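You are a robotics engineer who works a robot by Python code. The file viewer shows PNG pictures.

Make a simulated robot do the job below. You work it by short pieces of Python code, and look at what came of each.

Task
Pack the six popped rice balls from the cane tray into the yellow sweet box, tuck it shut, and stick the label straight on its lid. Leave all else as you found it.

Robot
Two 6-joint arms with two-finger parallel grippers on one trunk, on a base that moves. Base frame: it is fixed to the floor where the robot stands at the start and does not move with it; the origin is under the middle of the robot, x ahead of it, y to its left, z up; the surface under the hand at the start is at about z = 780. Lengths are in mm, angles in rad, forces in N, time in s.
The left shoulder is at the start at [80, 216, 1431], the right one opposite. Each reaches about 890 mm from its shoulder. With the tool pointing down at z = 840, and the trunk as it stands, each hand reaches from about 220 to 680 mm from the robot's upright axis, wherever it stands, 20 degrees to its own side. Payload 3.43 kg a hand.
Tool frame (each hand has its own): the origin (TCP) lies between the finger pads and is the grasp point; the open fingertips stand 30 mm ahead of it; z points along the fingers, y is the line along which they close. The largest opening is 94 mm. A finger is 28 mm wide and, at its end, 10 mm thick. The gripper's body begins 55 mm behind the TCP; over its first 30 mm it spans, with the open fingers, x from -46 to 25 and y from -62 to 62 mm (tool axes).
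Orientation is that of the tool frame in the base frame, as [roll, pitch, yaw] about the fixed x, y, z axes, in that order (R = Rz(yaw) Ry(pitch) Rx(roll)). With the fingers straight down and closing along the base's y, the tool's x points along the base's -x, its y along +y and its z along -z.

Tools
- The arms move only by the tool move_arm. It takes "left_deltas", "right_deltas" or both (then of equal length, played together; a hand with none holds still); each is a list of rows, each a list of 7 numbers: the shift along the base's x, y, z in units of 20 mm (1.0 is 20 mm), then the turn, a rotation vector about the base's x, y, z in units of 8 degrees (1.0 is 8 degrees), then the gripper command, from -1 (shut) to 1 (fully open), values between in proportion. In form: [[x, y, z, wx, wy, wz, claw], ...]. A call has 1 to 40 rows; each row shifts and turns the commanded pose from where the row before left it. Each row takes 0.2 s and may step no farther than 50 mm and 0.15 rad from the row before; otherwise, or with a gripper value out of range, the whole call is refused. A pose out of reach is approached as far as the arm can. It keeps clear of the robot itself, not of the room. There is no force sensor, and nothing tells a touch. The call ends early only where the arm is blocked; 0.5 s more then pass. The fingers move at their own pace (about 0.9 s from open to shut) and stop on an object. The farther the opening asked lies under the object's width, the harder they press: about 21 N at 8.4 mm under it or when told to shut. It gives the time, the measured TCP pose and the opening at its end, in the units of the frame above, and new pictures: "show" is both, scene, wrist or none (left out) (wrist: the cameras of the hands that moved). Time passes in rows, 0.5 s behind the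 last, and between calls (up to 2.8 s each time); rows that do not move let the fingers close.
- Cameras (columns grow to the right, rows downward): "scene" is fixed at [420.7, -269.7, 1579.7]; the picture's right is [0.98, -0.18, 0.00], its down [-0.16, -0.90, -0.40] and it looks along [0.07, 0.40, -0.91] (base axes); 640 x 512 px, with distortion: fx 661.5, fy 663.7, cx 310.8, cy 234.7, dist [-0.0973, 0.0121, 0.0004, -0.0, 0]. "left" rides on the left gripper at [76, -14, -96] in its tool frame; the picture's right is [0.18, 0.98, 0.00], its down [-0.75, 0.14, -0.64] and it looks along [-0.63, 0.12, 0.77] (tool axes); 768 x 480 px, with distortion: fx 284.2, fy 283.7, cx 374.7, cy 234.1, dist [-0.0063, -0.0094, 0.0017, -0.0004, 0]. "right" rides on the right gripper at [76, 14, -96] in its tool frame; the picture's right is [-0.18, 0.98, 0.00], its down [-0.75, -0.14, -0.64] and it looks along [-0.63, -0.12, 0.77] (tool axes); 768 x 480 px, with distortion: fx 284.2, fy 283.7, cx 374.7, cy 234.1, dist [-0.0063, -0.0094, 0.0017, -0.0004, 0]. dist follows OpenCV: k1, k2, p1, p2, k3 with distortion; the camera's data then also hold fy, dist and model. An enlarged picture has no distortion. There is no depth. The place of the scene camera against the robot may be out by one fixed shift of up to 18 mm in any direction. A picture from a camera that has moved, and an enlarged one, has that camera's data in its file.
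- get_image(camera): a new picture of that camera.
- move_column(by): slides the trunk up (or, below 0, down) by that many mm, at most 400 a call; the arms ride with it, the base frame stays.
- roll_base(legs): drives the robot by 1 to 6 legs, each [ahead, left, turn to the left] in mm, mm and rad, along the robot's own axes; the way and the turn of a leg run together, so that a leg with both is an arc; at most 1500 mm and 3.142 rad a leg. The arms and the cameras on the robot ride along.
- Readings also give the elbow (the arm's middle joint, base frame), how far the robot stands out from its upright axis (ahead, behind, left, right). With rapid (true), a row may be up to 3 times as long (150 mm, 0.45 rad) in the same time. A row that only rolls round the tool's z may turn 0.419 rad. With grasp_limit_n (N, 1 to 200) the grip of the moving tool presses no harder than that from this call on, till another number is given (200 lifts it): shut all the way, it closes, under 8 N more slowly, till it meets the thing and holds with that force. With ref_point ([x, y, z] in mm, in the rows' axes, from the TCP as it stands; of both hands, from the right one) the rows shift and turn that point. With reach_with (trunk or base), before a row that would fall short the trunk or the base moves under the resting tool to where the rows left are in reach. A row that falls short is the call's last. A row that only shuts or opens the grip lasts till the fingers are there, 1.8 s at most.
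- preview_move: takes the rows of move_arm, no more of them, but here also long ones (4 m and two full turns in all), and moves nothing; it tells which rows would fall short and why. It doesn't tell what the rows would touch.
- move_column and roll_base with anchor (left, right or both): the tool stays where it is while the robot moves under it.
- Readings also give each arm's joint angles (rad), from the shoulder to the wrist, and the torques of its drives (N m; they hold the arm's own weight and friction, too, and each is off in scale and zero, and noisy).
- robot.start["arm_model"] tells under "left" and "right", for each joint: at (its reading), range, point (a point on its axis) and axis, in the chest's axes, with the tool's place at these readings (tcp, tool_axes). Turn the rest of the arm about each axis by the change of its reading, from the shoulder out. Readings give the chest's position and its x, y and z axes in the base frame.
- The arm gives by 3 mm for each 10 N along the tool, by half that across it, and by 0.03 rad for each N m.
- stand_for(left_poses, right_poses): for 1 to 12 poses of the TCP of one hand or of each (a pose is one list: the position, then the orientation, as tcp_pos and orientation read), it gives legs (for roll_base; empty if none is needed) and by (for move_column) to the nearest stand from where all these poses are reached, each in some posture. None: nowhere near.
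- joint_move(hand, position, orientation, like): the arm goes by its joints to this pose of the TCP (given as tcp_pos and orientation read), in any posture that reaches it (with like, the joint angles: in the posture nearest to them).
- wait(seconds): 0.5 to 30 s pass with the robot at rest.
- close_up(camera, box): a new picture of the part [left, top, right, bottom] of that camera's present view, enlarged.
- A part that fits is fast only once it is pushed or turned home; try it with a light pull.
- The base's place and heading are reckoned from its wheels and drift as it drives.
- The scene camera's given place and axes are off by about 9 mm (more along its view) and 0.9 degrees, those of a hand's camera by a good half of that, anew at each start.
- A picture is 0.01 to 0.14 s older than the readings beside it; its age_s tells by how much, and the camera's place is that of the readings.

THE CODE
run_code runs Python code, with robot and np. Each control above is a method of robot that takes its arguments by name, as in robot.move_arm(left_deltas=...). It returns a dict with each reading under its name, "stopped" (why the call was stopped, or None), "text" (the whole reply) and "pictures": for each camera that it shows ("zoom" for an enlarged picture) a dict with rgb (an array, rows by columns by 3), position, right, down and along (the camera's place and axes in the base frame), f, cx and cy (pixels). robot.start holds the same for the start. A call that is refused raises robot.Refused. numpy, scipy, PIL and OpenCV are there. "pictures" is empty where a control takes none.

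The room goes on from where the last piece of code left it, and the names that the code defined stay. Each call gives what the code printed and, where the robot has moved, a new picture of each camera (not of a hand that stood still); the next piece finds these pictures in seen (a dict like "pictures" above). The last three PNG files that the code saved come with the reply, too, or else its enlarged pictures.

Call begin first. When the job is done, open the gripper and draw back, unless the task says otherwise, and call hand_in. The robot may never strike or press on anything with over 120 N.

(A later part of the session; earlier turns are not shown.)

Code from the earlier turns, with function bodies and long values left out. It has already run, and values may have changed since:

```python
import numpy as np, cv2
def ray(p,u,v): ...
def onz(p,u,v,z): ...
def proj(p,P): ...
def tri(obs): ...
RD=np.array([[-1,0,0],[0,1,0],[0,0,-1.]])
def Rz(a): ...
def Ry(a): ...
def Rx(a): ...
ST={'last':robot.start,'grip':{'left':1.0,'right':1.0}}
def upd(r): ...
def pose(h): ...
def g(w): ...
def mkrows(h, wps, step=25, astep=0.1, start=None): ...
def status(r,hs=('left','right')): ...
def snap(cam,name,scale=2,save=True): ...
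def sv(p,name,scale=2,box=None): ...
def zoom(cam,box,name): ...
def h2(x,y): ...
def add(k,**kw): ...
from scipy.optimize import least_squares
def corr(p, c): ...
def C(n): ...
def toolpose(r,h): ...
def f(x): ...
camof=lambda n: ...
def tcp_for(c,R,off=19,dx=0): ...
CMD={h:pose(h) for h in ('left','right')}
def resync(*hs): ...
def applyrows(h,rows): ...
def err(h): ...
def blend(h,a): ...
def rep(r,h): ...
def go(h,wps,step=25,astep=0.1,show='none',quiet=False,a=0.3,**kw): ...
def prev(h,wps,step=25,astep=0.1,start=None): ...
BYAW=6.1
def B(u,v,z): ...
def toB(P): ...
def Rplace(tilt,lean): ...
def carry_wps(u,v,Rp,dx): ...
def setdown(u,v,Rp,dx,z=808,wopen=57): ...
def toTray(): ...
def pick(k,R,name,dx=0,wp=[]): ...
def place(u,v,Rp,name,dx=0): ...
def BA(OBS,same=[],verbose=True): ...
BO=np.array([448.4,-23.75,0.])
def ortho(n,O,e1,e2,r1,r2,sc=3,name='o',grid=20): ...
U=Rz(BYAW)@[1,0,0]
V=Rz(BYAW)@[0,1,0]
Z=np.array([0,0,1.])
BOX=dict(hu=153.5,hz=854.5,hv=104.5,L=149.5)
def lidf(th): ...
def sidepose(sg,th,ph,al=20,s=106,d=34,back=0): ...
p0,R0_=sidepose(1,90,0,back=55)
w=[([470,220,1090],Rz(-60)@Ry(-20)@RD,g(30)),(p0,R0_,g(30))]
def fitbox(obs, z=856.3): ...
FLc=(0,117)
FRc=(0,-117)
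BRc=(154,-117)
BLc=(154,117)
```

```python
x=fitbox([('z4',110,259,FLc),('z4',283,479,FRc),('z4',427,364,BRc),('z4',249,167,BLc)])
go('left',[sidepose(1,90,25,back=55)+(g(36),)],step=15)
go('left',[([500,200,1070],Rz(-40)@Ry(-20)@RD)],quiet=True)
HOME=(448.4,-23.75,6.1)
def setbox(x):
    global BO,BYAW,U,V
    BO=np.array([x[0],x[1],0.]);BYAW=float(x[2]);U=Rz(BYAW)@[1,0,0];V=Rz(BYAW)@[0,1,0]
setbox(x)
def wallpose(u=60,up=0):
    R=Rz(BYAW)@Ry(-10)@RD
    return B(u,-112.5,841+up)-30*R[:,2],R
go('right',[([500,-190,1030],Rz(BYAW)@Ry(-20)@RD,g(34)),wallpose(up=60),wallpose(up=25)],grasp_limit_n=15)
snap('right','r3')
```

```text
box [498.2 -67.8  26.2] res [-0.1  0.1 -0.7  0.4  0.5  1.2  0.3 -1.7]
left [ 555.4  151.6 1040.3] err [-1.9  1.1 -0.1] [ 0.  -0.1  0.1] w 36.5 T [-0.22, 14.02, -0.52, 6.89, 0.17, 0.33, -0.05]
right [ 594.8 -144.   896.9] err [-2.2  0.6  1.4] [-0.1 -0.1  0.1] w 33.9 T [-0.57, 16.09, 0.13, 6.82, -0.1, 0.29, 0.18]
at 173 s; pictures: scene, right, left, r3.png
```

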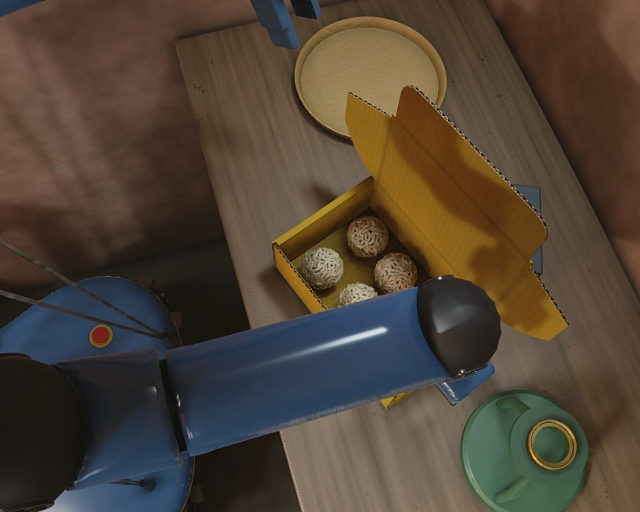

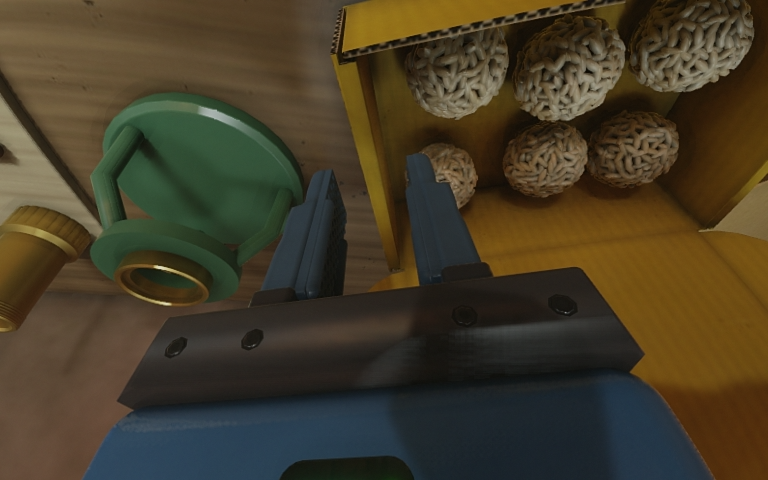

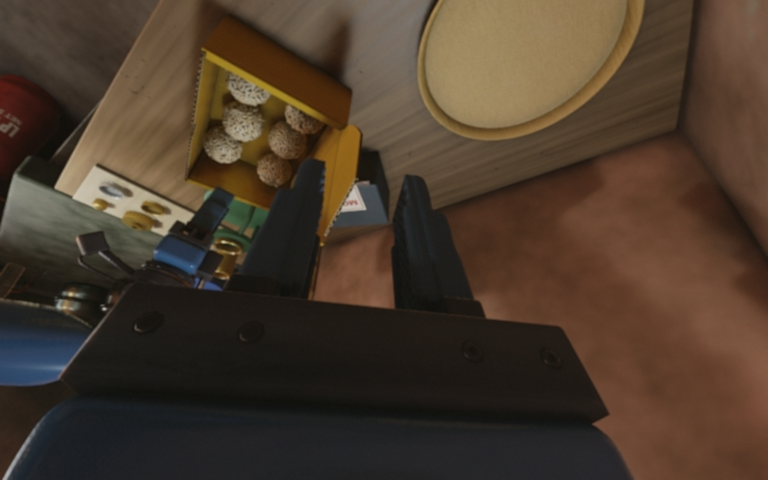

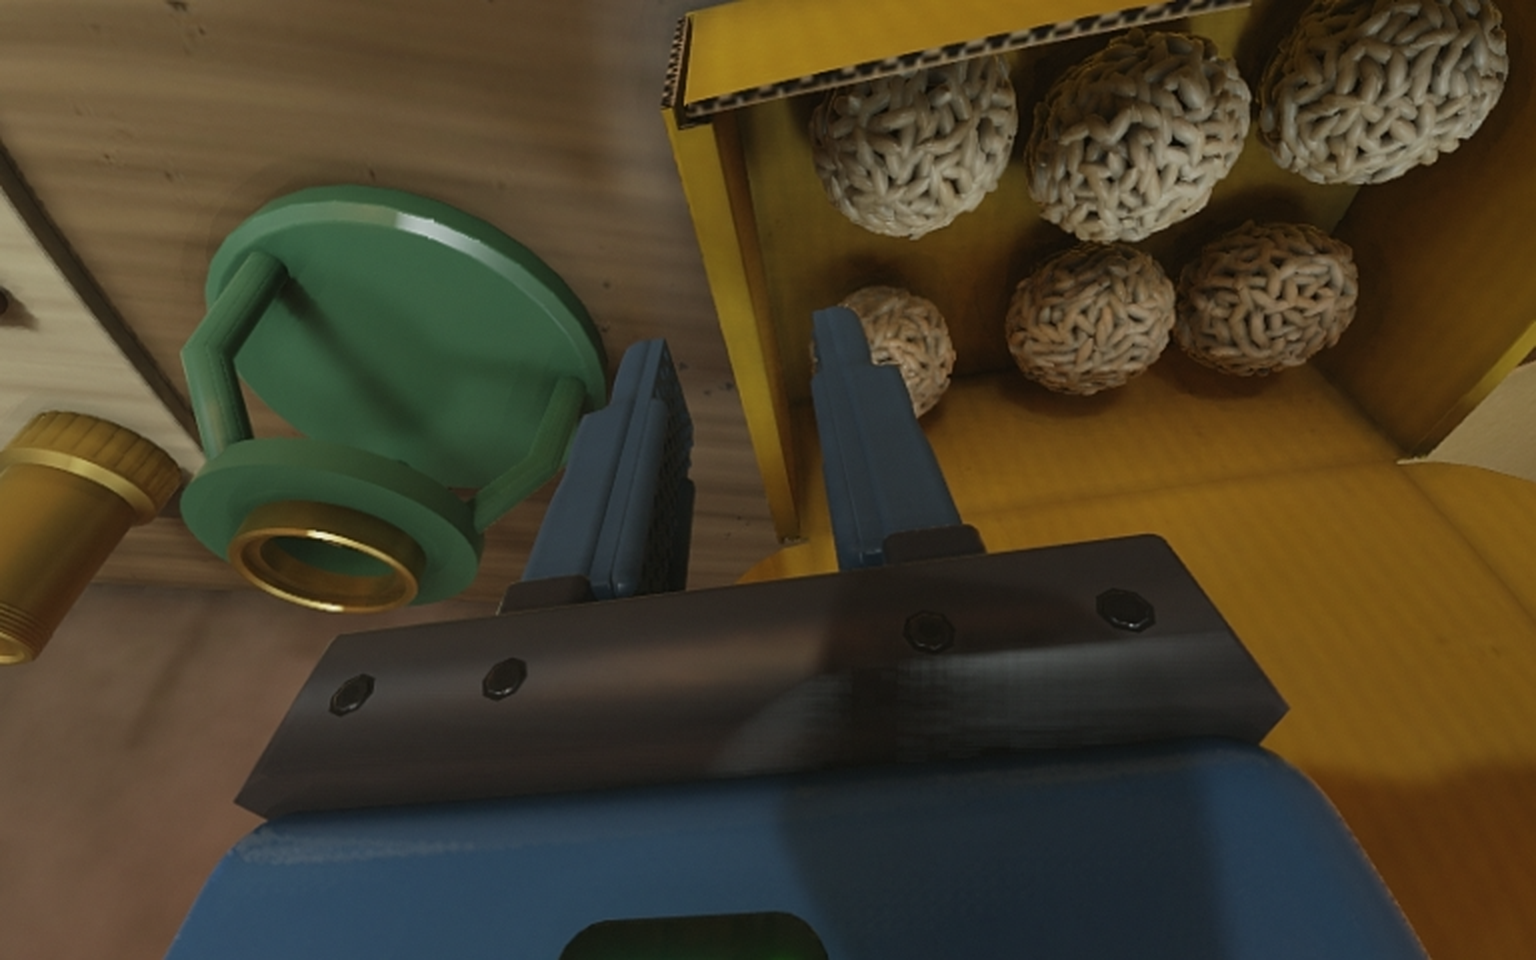

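```python
go('right',[wallpose(up=0)+(g(26),)],step=8)
go('right',[(None,None,-1,1)],quiet=True); go('right',[(None,None,-1,2)],a=0)
x0=np.array([BO[0],BO[1],BYAW]); w=[]
for k in range(1,31):
    f=(1-np.cos(np.pi*k/30))/2
    setbox(x0+(np.array(HOME)-x0)*f); w.append(wallpose()+(-1,1))
go('right',w,a=0)
go('right',[(None,None,g(26),1)],quiet=True)
go('right',[wallpose(up=40),([440,-220,1000],Rz(10)@Ry(-20)@RD)],step=20)
zoom('scene',[240,60,500,400],'z5');
```

```text
right [ 597.3 -144.4  870.6] err [0.3 0.2 0.1] [-0.1  0.   0.1] w 26.1 T [-0.03, 16.24, 0.0, 6.62, -0.07, 0.21, 0.12]
right [ 597.  -144.6  871.1] err [-0.1 -0.1  0.4] [-0.1  0.   0. ] w 9.3 T [-0.77, 16.36, 0.47, 6.2, 0.07, 0.33, 0.13]
right [ 514.2 -129.3  870.8] err [-0.6  0.5  0.3] [ 0.2 -0.2  0.1] w 9.3 T [-0.96, 10.7, 0.15, 6.63, 0.04, 0.05, 0.1]
right [ 438.6 -220.8 1000.9] err [-1.4 -0.8  0.9] [ 0.1 -0.2 -0.2] w 26.1 T [-0.31, 5.93, 0.19, 7.05, -0.08, 0.41, 0.14]
at 186 s; pictures: scene, right, z5.png
```

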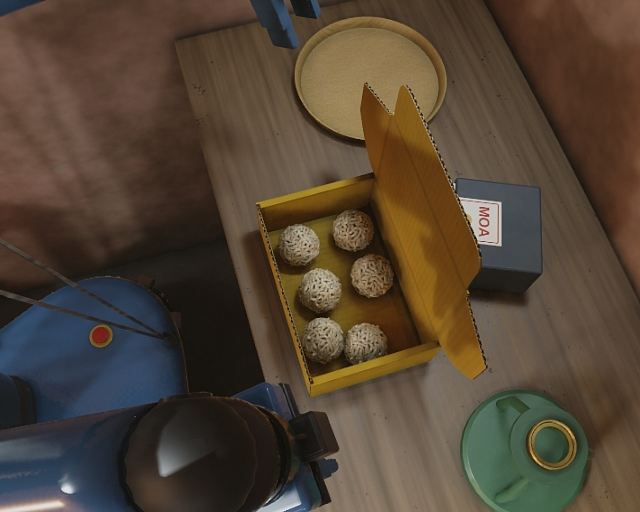

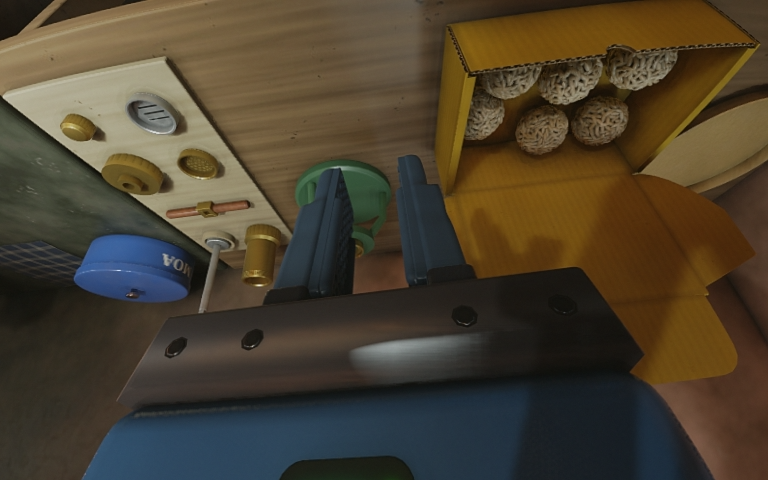

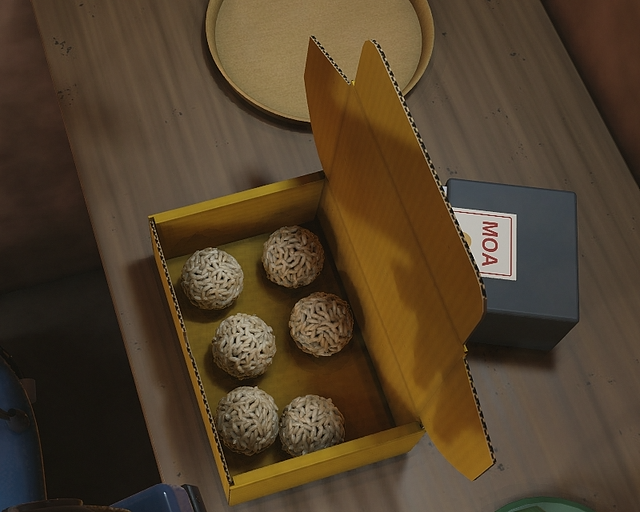

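```python
x=fitbox([('z5',148,217,FLc),('z5',230,488,FRc),('z5',426,423,BRc),('z5',325,170,BLc)])
setbox(x)
for uv in [(212,278),(244,346),(248,420),(312,427),(321,324),(292,257)]:
    print(toB(onz(C('z5'),*uv,807.5)))
ortho('z5',B(0,0,807.5),V,U,(130,-130),(170,-20),name='o3',sc=3);
print(toB(onz(C('z5'),313,37,974)),toB(onz(C('z5'),493,461,974)))
```

```text
box [448.1 -23.    6.5] res [-0.3 -1.  -1.8 -0.   0.9  3.   1.1 -2. ]
[ 40.   67.6 807.5]
[ 47.7   0.8 807.5]
[ 31.7 -60.3 807.5]
[ 79.4 -81.1 807.5]
[115.8   0.3 807.5]
[112.3  66.2 807.5]
[151.7 167.9 974. ] [ 153.6 -170.5  974. ]
at 186 s; pictures: o3.png
```

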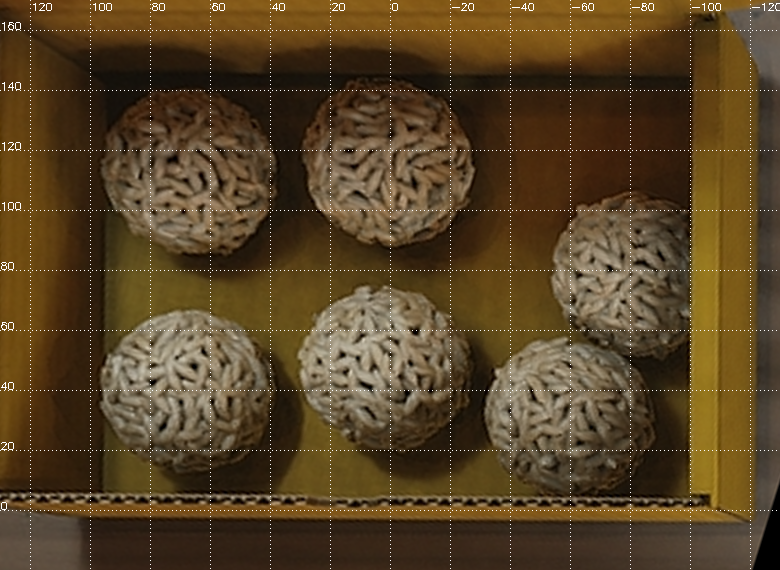

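```python
setbox([448.1,-23.3,6.3])
def sp(sg,th,ph,back=0,al=30,s=92,d=36): return sidepose(sg,th,ph,al=al,s=s,d=d,back=back)
def go2(wl,wr,step=25,astep=0.1,a=0.3,quiet=False,**kw):
    # equal-length waypoint lists played together
    L=[];Rr=[]; cur={h:CMD[h] for h in CMD}; g0=dict(ST['grip'])
    for x,y in zip(wl,wr):
        n=max(len(mkrows('left',[x],step,astep,cur['left'])[0]),len(mkrows('right',[y],step,astep,cur['right'])[0]))
        for h,w,out in (('left',x,L),('right',y,Rr)):
            w=tuple(w)+(None,)*(3-len(w))
            rows,gr=mkrows(h,[w[:3]+(n,)],step,astep,cur[h]); out+=rows; ST['grip'][h]=gr
            cur[h]=(cur[h][0] if w[0] is None else np.array(w[0],float),cur[h][1] if w[1] is None else w[1])
    for i in range(0,len(L),40):
        r=upd(robot.move_arm(left_deltas=L[i:i+40],right_deltas=Rr[i:i+40],show='none',**kw))
        applyrows('left',L[i:i+40]);applyrows('right',Rr[i:i+40])
        if r.get('stopped'): break
    for h in ('left','right'):
        if not quiet or r.get('stopped'): rep(r,h)
    if r.get('stopped'):
        print('STOPPED',r['stopped']); resync(); raise RuntimeError('stopped')
    for h in ('left','right'):
        if np.linalg.norm(err(h)[0])>8: print('BIG ERR',h,r['text'])
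        blend(h,a)
    return r
prev('right',[([490,-230,1070],Rz(60)@Ry(-25)@RD),sp(-1,90,0,back=70),sp(-1,90,0)]+[sp(-1,90,ph) for ph in range(10,131,10)],step=50,astep=.3)
prev('left',[sp(1,90,0,back=70),sp(1,90,0)]+[sp(1,90,ph) for ph in range(10,131,10)],step=50,astep=.3)
go('right',[([490,-230,1070],Rz(60)@Ry(-25)@RD,g(34))],quiet=True)
go2([sp(1,90,3,back=70)+(g(34),),sp(1,90,3,back=45)],[sp(-1,90,0,back=70),sp(-1,90,0,back=45)],step=20,grasp_limit_n=200)
snap('left','l27',scale=1);snap('right','r4',scale=1);
```

```text
every row is in reach
every row is in reach
left [ 576.8  171.  1009.8] err [-0.5  1.1 -1.7] [-0.   0.1  0. ] w 33.7 T [-0.05, 14.74, -0.56, 7.46, 0.36, 0.22, 0.02]
right [ 619.9 -183.8 1010.7] err [-0.3 -0.4 -0.8] [-0.  -0.1  0.2] w 33.8 T [-0.31, 19.26, 0.24, 6.46, 0.48, 0.01, 0.16]
at 190 s; pictures: scene, right, left, l27.png, r4.png
```

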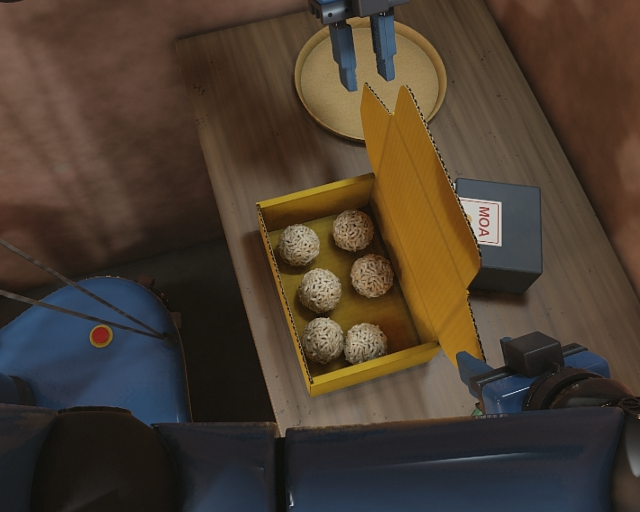

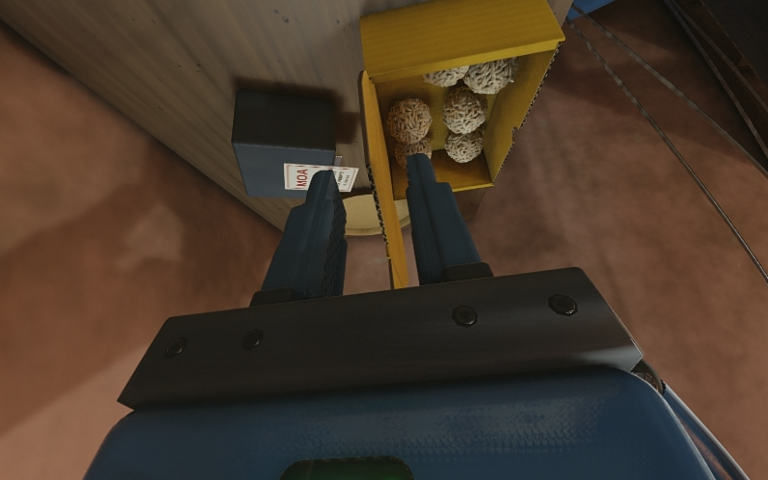

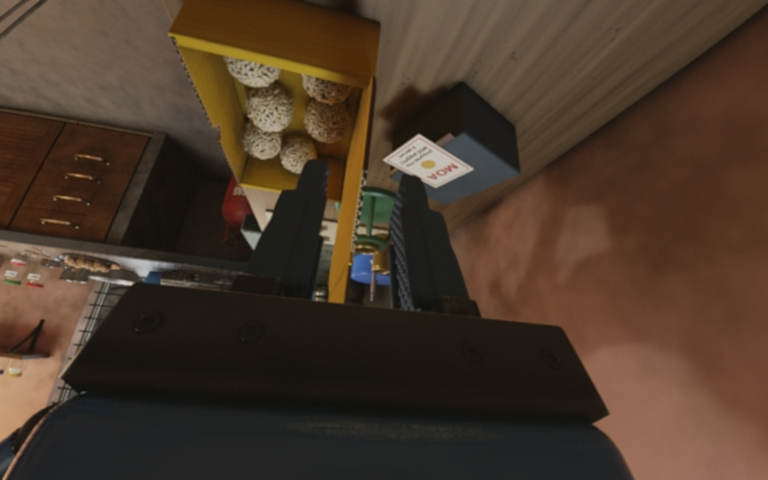

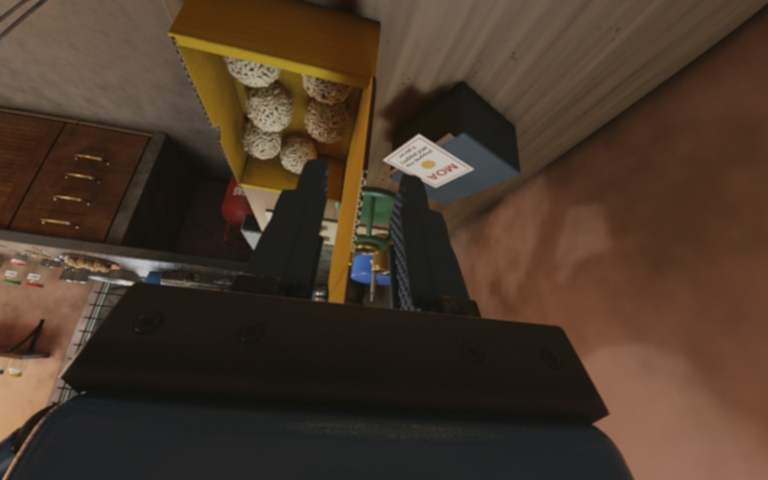

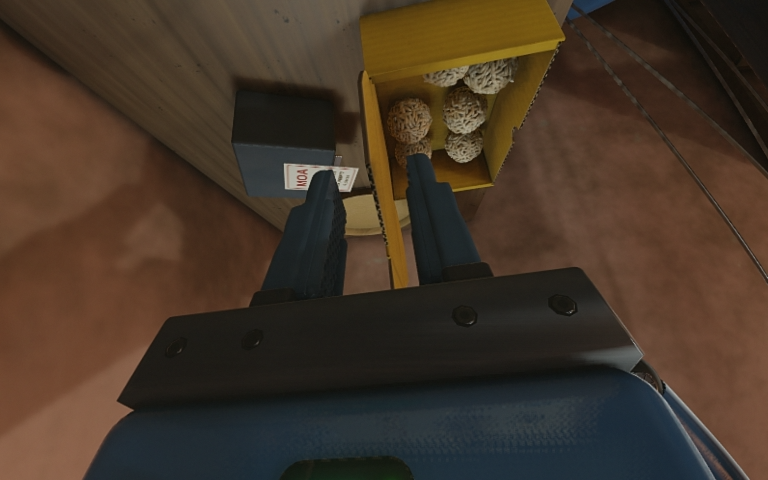

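```python
go2([sp(1,90,3)+(g(22),)],[sp(-1,90,0)+(g(22),)],step=8,grasp_limit_n=15)
go2([(None,None,g(8),1),(None,None,g(8),2)],[(None,None,g(8),1),(None,None,g(8),2)],quiet=True)
go2([(None,None,-1,1),(None,None,-1,2)],[(None,None,-1,1),(None,None,-1,2)],a=0)
for lo,hi in ((5,30),(35,60),(65,90)):
    go('left',[sp(1,90,ph)+(-1,) for ph in range(lo,hi+1,5)],a=0)
snap('left','l28',scale=1); zoom('scene',[240,60,500,400],'z6');
```

```text
left [581.2 147.  972. ] err [ 0.2 -0.7 -0.5] [-0.1  0.2  0.1] w 21.8 T [-0.71, 15.77, -0.57, 7.05, 0.44, 0.29, -0.06]
right [ 618.7 -161.1  971.9] err [ 1.  -0.1 -0.6] [0.  0.  0.4] w 22.0 T [0.2, 19.48, 0.31, 6.54, 0.47, -0.02, 0.09]
left [580.8 147.1 972.4] err [-0.2 -0.3  0.1] [-0.2 -0.1  0. ] w 6.5 T [-0.04, 14.36, -0.69, 6.78, 0.16, 0.13, -0.05]
right [ 618.6 -160.8  972. ] err [ 0.3  0.2 -0.2] [0.1 0.1 0.2] w 6.9 T [-0.05, 19.42, 0.05, 6.47, 0.3, 0.04, 0.14]
left [559.8 138.6 972.7] err [0.8 0.1 0.2] [ 0.2  0.  -0.3] w 6.6 T [-0.44, 13.76, -0.58, 7.9, 0.5, 0.69, 0.05]
left [541.3 117.9 973. ] err [-1.2 -0.   0.5] [ 0.3 -0.3 -0.2] w 6.6 T [-0.35, 10.01, -0.46, 7.65, -0.05, 0.77, 0.11]
left [538.7  92.  973.1] err [0.2 0.2 0.6] [ 0.4  0.2 -0.1] w 6.5 T [-0.05, 10.64, -0.66, 8.03, -0.28, 0.73, 0.0]
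at 200 s; pictures: scene, right, left, l28.png, z6.png
```

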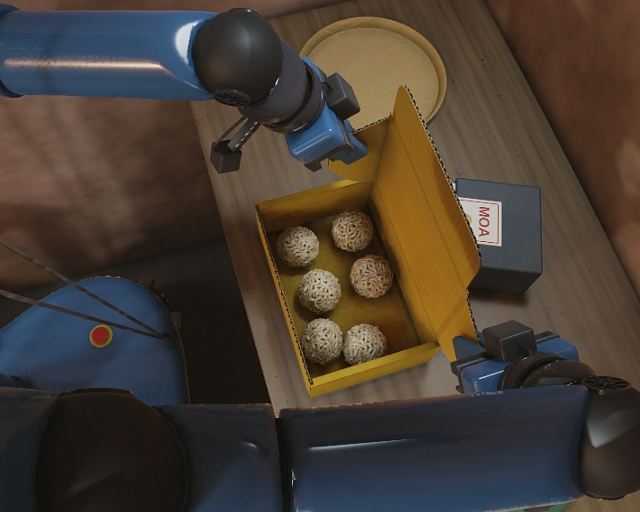

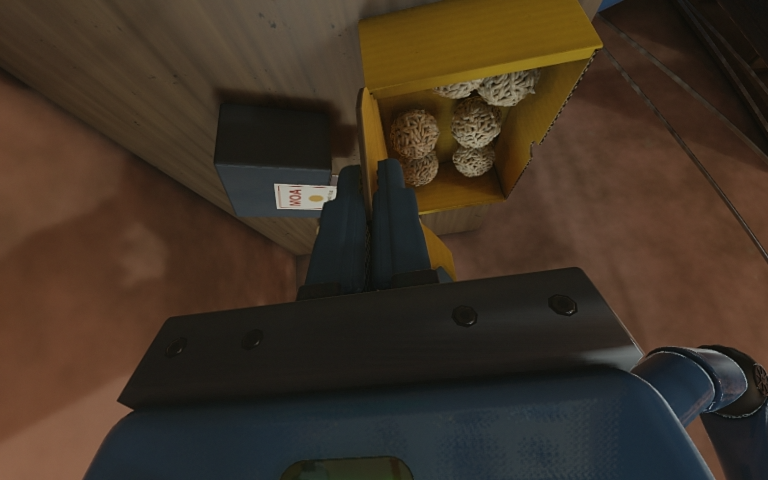

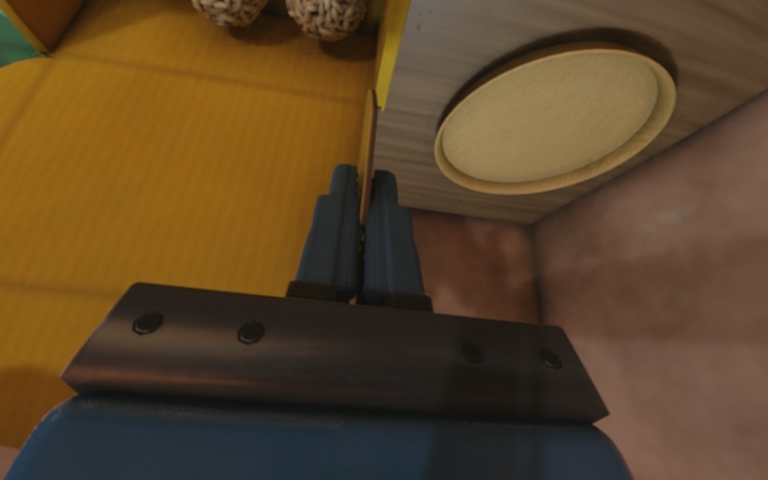

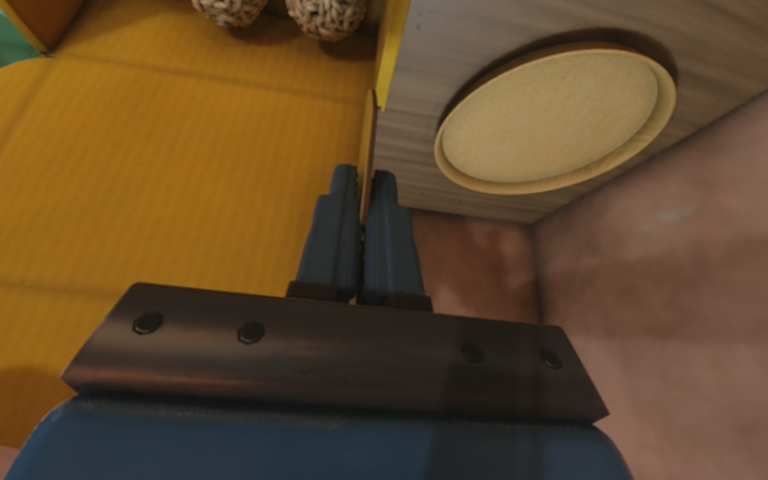

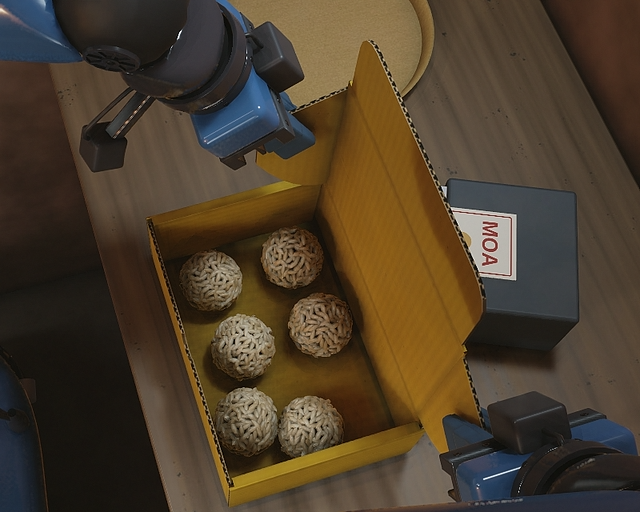

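```python
go('left',[sp(1,90,ph)+(-1,) for ph in range(95,126,5)],a=0)
snap('scene','s4',scale=1)
go('left',[sp(1,90,ph)+(-1,) for ph in range(120,84,-5)],a=0)
go('left',[(None,None,g(20),1),(None,None,g(20),2)],a=0)
snap('left','l29',scale=1)
go('left',[(None,None,g(60),1),(None,None,g(60),2)],a=0)
snap('left','l30',scale=1)
```

```text
left [551.2  64.4 973.3] err [0.3 0.6 0.8] [ 0.3  0.2 -0.1] w 6.6 T [-0.05, 12.95, -0.46, 6.5, -0.63, 0.35, 0.08]
left [539.   96.4 972.2] err [ 0.8  0.1 -0.3] [-0.  -0.1 -0.4] w 6.5 T [-0.57, 9.14, -0.45, 7.33, -0.26, 0.58, 0.06]
left [539.   96.3 972.5] err [0.8 0.  0. ] [-0.1 -0.1  0.1] w 19.5 T [-0.3, 10.42, -0.54, 7.82, -0.35, 0.72, -0.01]
left [539.2  96.4 972.2] err [ 1.   0.1 -0.3] [-0.1 -0.1  0.1] w 59.6 T [-0.25, 10.24, -0.67, 7.7, -0.33, 0.73, 0.01]
at 207 s; pictures: scene, left, s4.png, l29.png, l30.png
```

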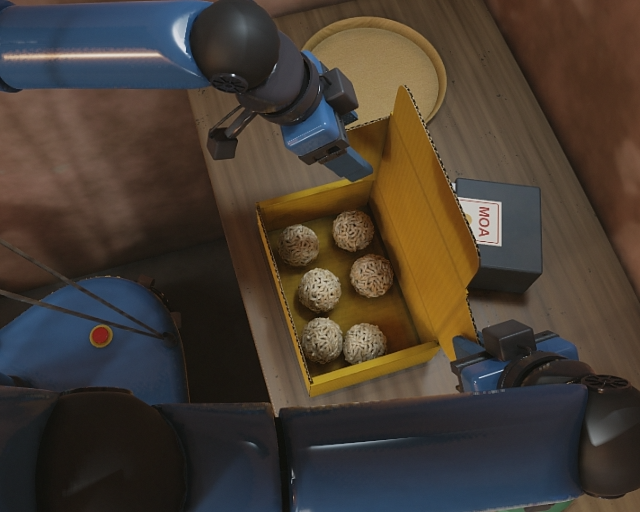

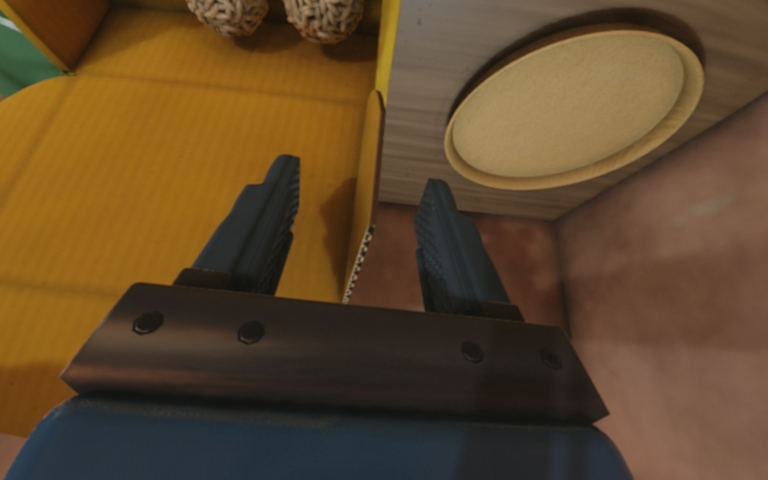

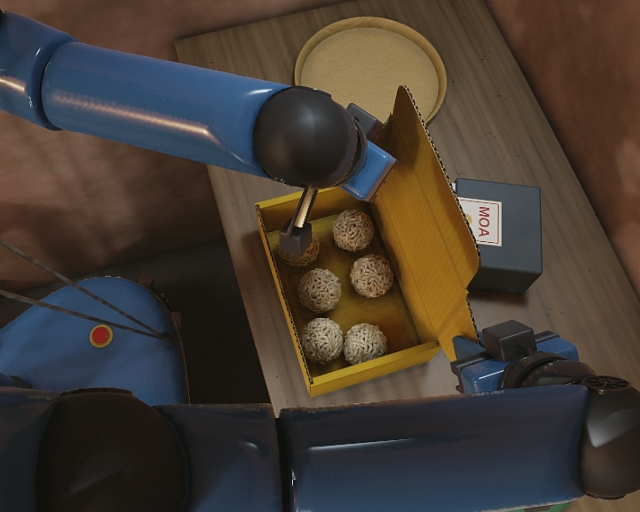

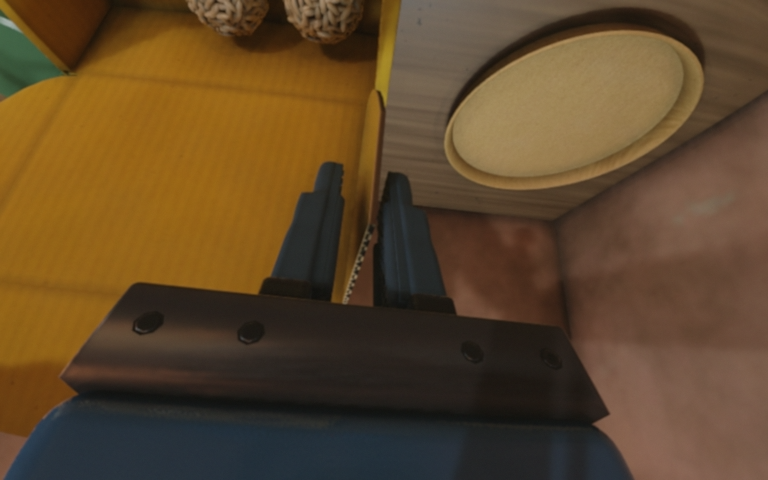

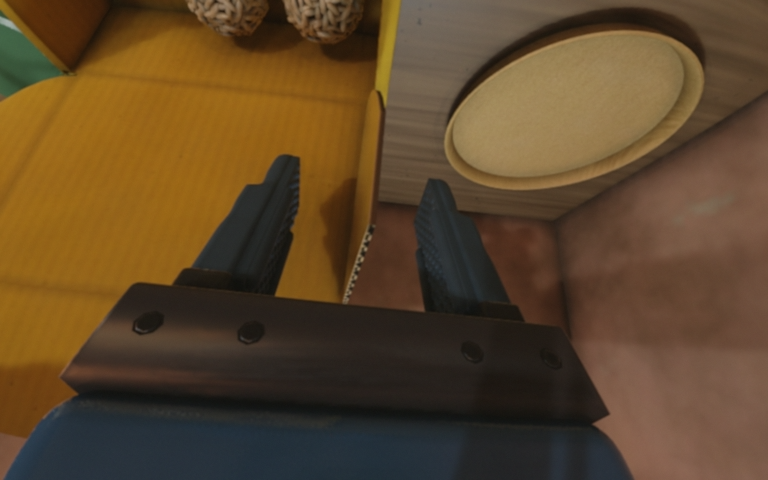

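```python
def flapang(n,u,v,sg,z=974):
    b=toB(onz(C(n),u,v,z)); return b,np.degrees(np.arctan2(BOX['hu']-b[0],sg*b[1]-BOX['hv']))
print(flapang('l30',373,226,1),flapang('l30',378,92,1,921))
go('left',[(None,None,g(16),1),(None,None,g(16),2)],a=0,quiet=True)
go('left',[(None,None,-1,1),(None,None,-1,2)],a=0)
go('left',[sp(1,90,ph)+(-1,) for ph in range(90,131,5)]+[sp(1,90,133)],a=0)
snap('left','l31',scale=1)
go('left',[sp(1,90,ph)+(-1,) for ph in range(130,89,-5)],a=0)
go('left',[(None,None,g(40),1),(None,None,g(40),2)],a=0)
snap('left','l32',scale=2)
```

```text
(array([ 91.7, 114.2, 974. ]), np.float64(81.08401782948047)) (array([ 79.2, 110.7, 921. ]), np.float64(85.21351549807713))
left [539.3  96.3 972.4] err [ 1.1  0.  -0.1] [ 0.2 -0.   0. ] w 6.5 T [0.24, 9.78, -0.6, 7.66, -0.4, 0.71, -0.01]
left [554.8  57.6 973.1] err [-1.1 -1.1  0.6] [0.  0.2 0.1] w 6.5 T [-0.62, 13.58, -0.53, 7.1, -0.43, 0.45, -0.02]
left [536.7  91.  974.1] err [-1.8 -0.8  1.6] [-0.2 -0.  -0.3] w 6.5 T [-0.44, 10.08, -0.59, 7.83, -0.35, 0.6, 0.02]
left [537.   91.  973.8] err [-1.5 -0.8  1.3] [-0.1 -0.   0.2] w 39.4 T [-0.35, 10.36, -0.42, 7.76, -0.4, 0.69, -0.01]
at 217 s; pictures: scene, left, l31.png, l32.png
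```

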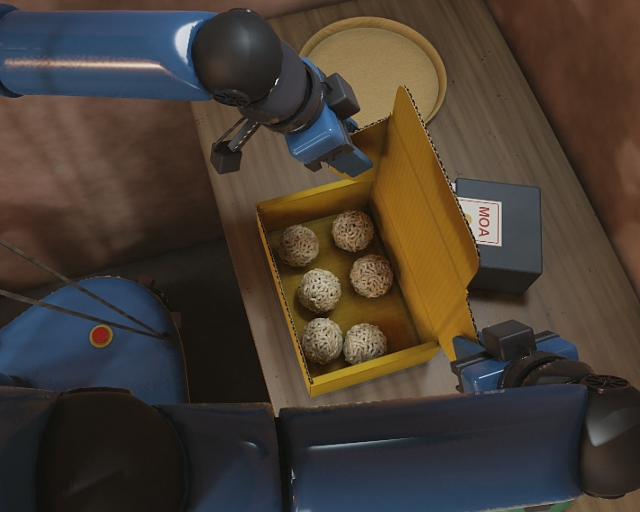

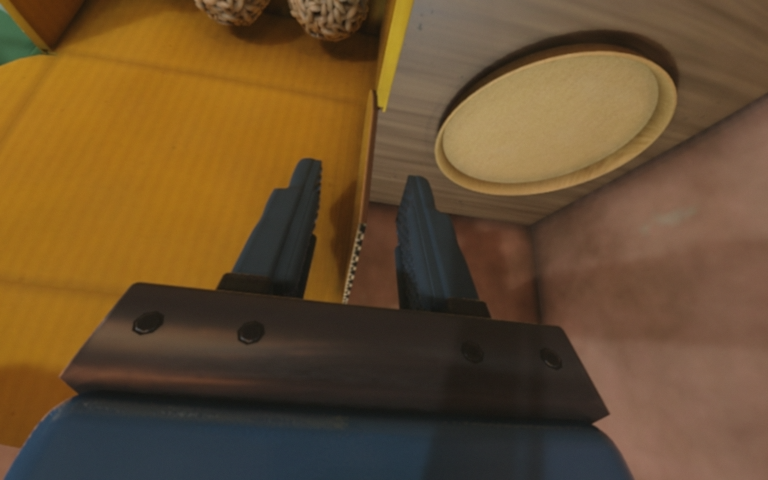

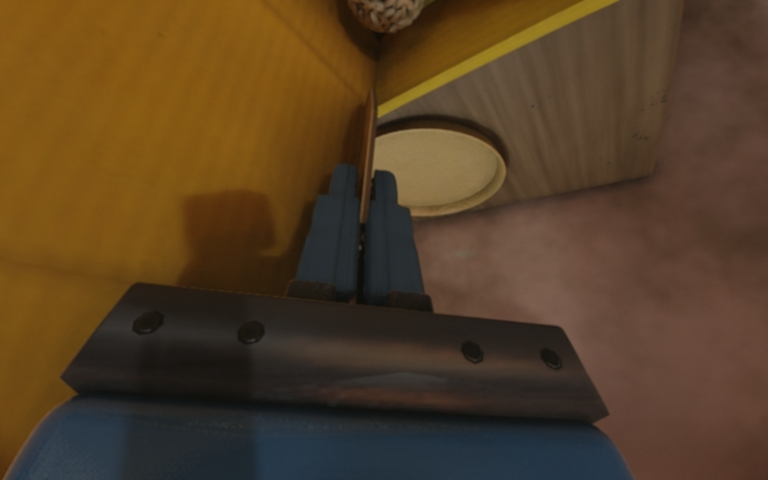

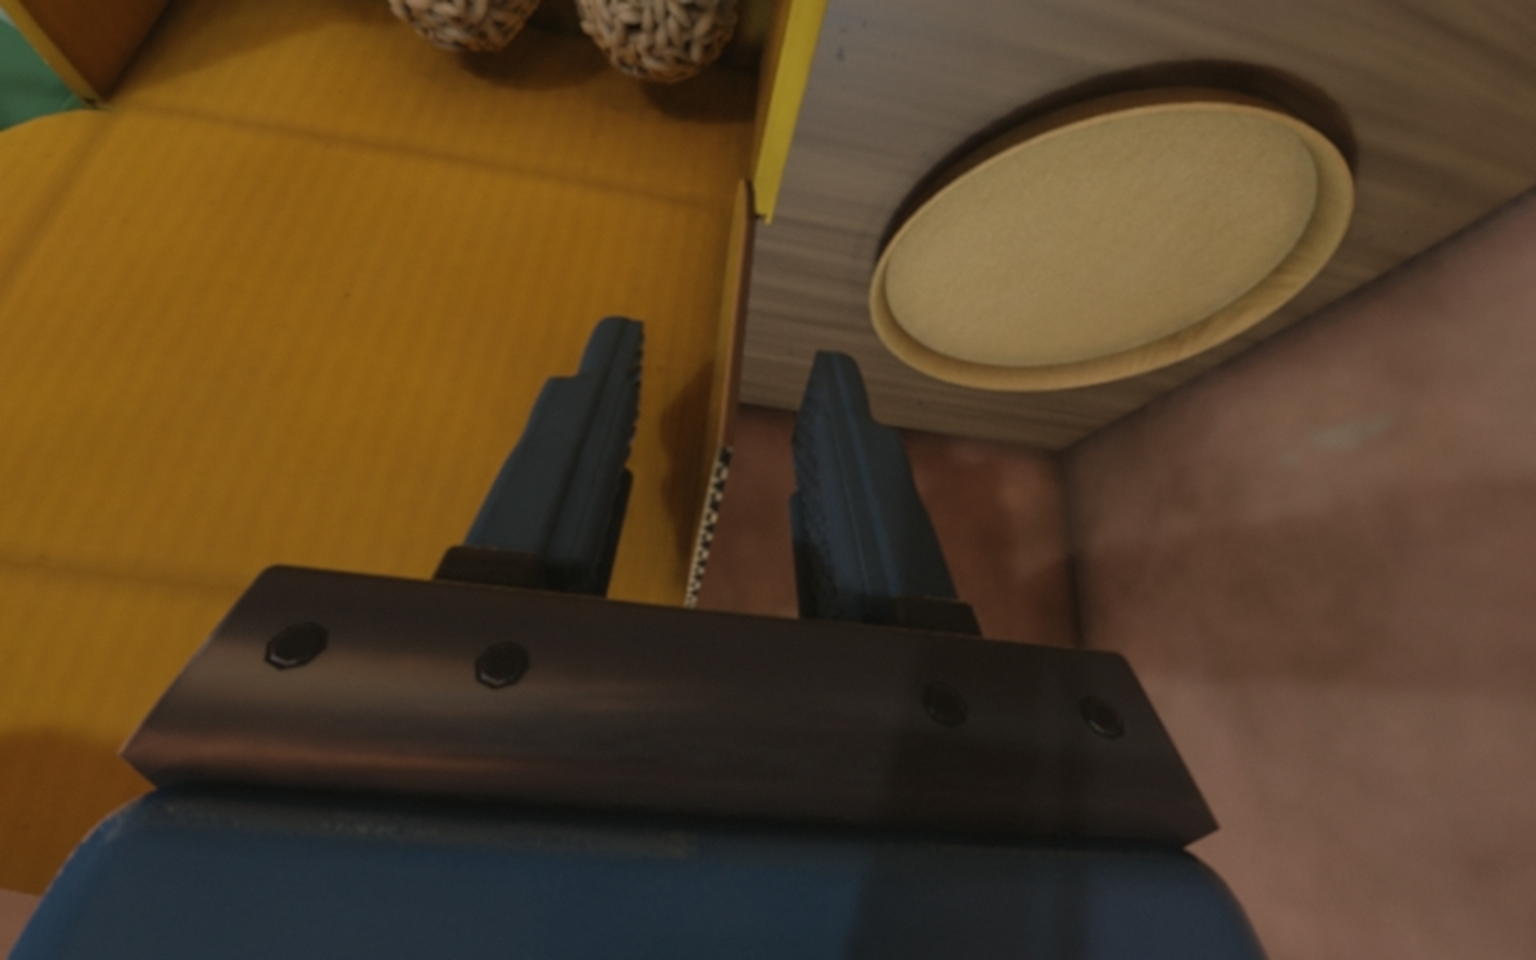

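```python
print(flapang('l32',*h2(726,448),1))
go('left',[(None,None,g(16),1),(None,None,g(16),2)],a=0,quiet=True)
go('left',[(None,None,-1,1),(None,None,-1,2)],a=0)
# swing the holder out a little (elastic range) to give the right wrist room
go('left',[sp(1,90,ph)+(-1,) for ph in range(85,64,-5)],a=0)
go('right',[sp(-1,90,ph)+(-1,) for ph in range(5,91,5)],a=0)
snap('scene','s5',scale=1)
go('right',[sp(-1,90,ph)+(-1,) for ph in range(95,111,5)],a=0)
print(ST['last']['left_elbow'],ST['last']['right_elbow'])
prev('right',[sp(-1,90,ph)+(-1,) for ph in range(115,136,5)])
```

```text
(array([ 91.1, 106. , 974. ]), np.float64(88.65294369410081))
left [536.8  91.  974.4] err [-1.7 -0.8  1.9] [0.4 0.1 0.2] w 6.6 T [-0.16, 10.15, -0.51, 7.25, -0.42, 0.62, -0.02]
left [540.8 114.1 972.6] err [-0.1  0.3  0.1] [-0.  -0.  -0.1] w 6.6 T [0.0, 9.64, -0.44, 7.07, -0.28, 0.63, 0.02]
right [ 560.9 -116.9  972.9] err [-0.5 -1.   0.4] [-0.2 -0.2  0.2] w 6.9 T [0.02, 12.21, 0.23, 7.94, -0.04, 0.83, 0.16]
right [560.3 -97.5 972.3] err [-2.3  0.7 -0.2] [-0.2 -0.1  0.1] w 6.9 T [-0.48, 13.31, 0.03, 7.49, -0.52, 0.71, 0.2]
[128.7, 205.3, 1130.5] [162.4, -185.4, 1135.5]
every row is in reach
at 227 s; pictures: scene, right, left, s5.png
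```

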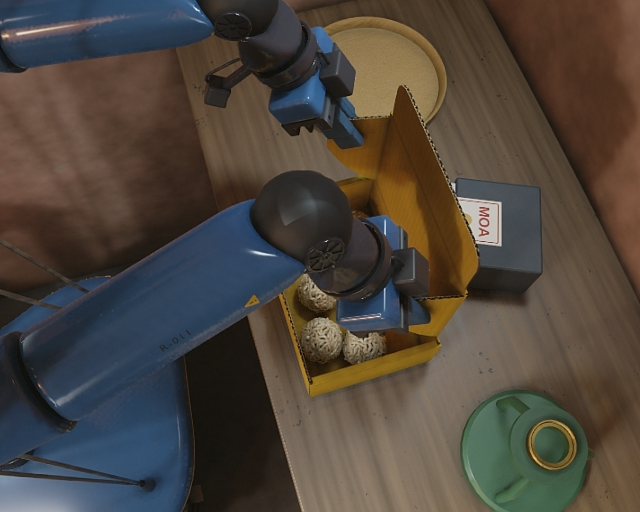

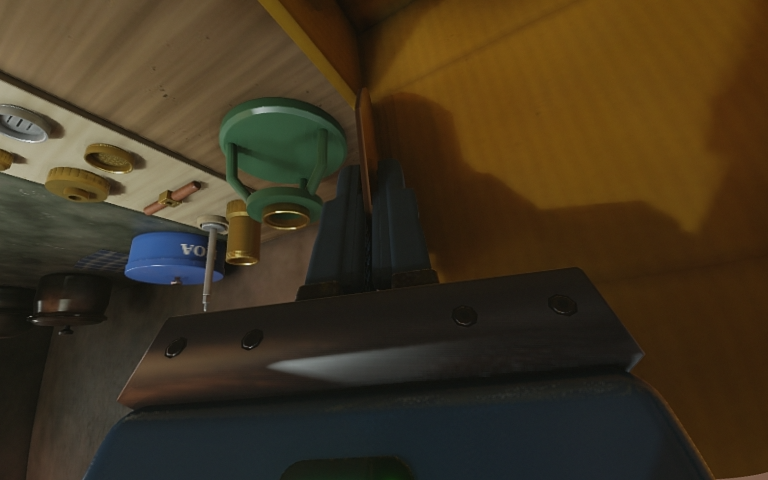

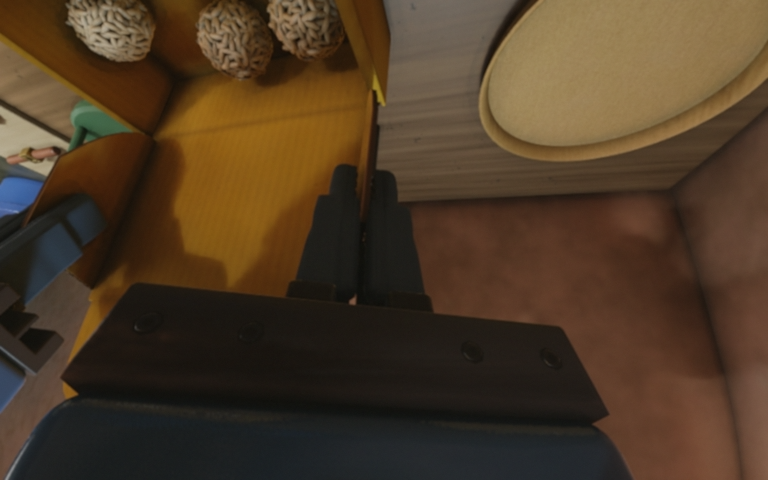

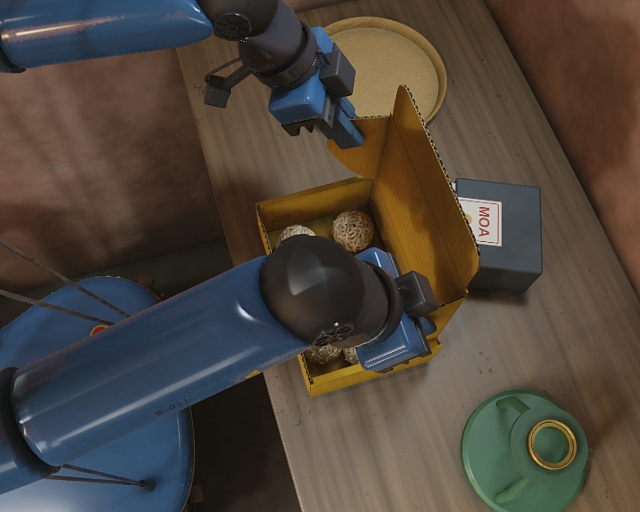

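```python
go('right',[sp(-1,90,ph)+(-1,) for ph in range(115,131,5)]+[sp(-1,90,134)],a=0)
go('right',[sp(-1,90,ph)+(-1,) for ph in range(130,89,-5)],a=0)
go('left',[sp(1,90,ph)+(-1,) for ph in range(70,91,5)],a=0)
go2([(None,None,g(36),1),(None,None,g(36),2)],[(None,None,g(36),1),(None,None,g(36),2)],a=0)
snap('left','l33');snap('right','r5');
```

```text
right [572.6 -80.6 973.4] err [ 0.8 -1.5  0.9] [-0.3 -0.   0.3] w 7.0 T [0.45, 15.41, 0.12, 8.01, -1.08, 0.51, 0.21]
right [ 561.9 -116.3  973.2] err [ 0.5 -0.4  0.7] [ 0.1 -0.1  0.3] w 6.9 T [-0.01, 11.43, 0.33, 7.5, -0.29, 0.83, 0.21]
left [537.2  90.9 973.6] err [-1.3 -0.9  1.1] [ 0.4 -0.2  0.1] w 6.6 T [0.22, 10.01, -0.45, 7.04, -0.31, 0.71, -0.04]
left [537.4  90.9 973.3] err [-1.1 -0.9  0.8] [ 0.2 -0.1 -0. ] w 35.9 T [-0.37, 10.61, -0.57, 7.68, -0.39, 0.68, -0.02]
right [ 561.4 -116.2  973.5] err [-0.  -0.3  1. ] [ 0.1 -0.2  0.1] w 35.8 T [-0.29, 11.24, 0.18, 7.1, -0.13, 0.64, 0.11]
at 233 s; pictures: scene, right, left, l33.png, r5.png
```

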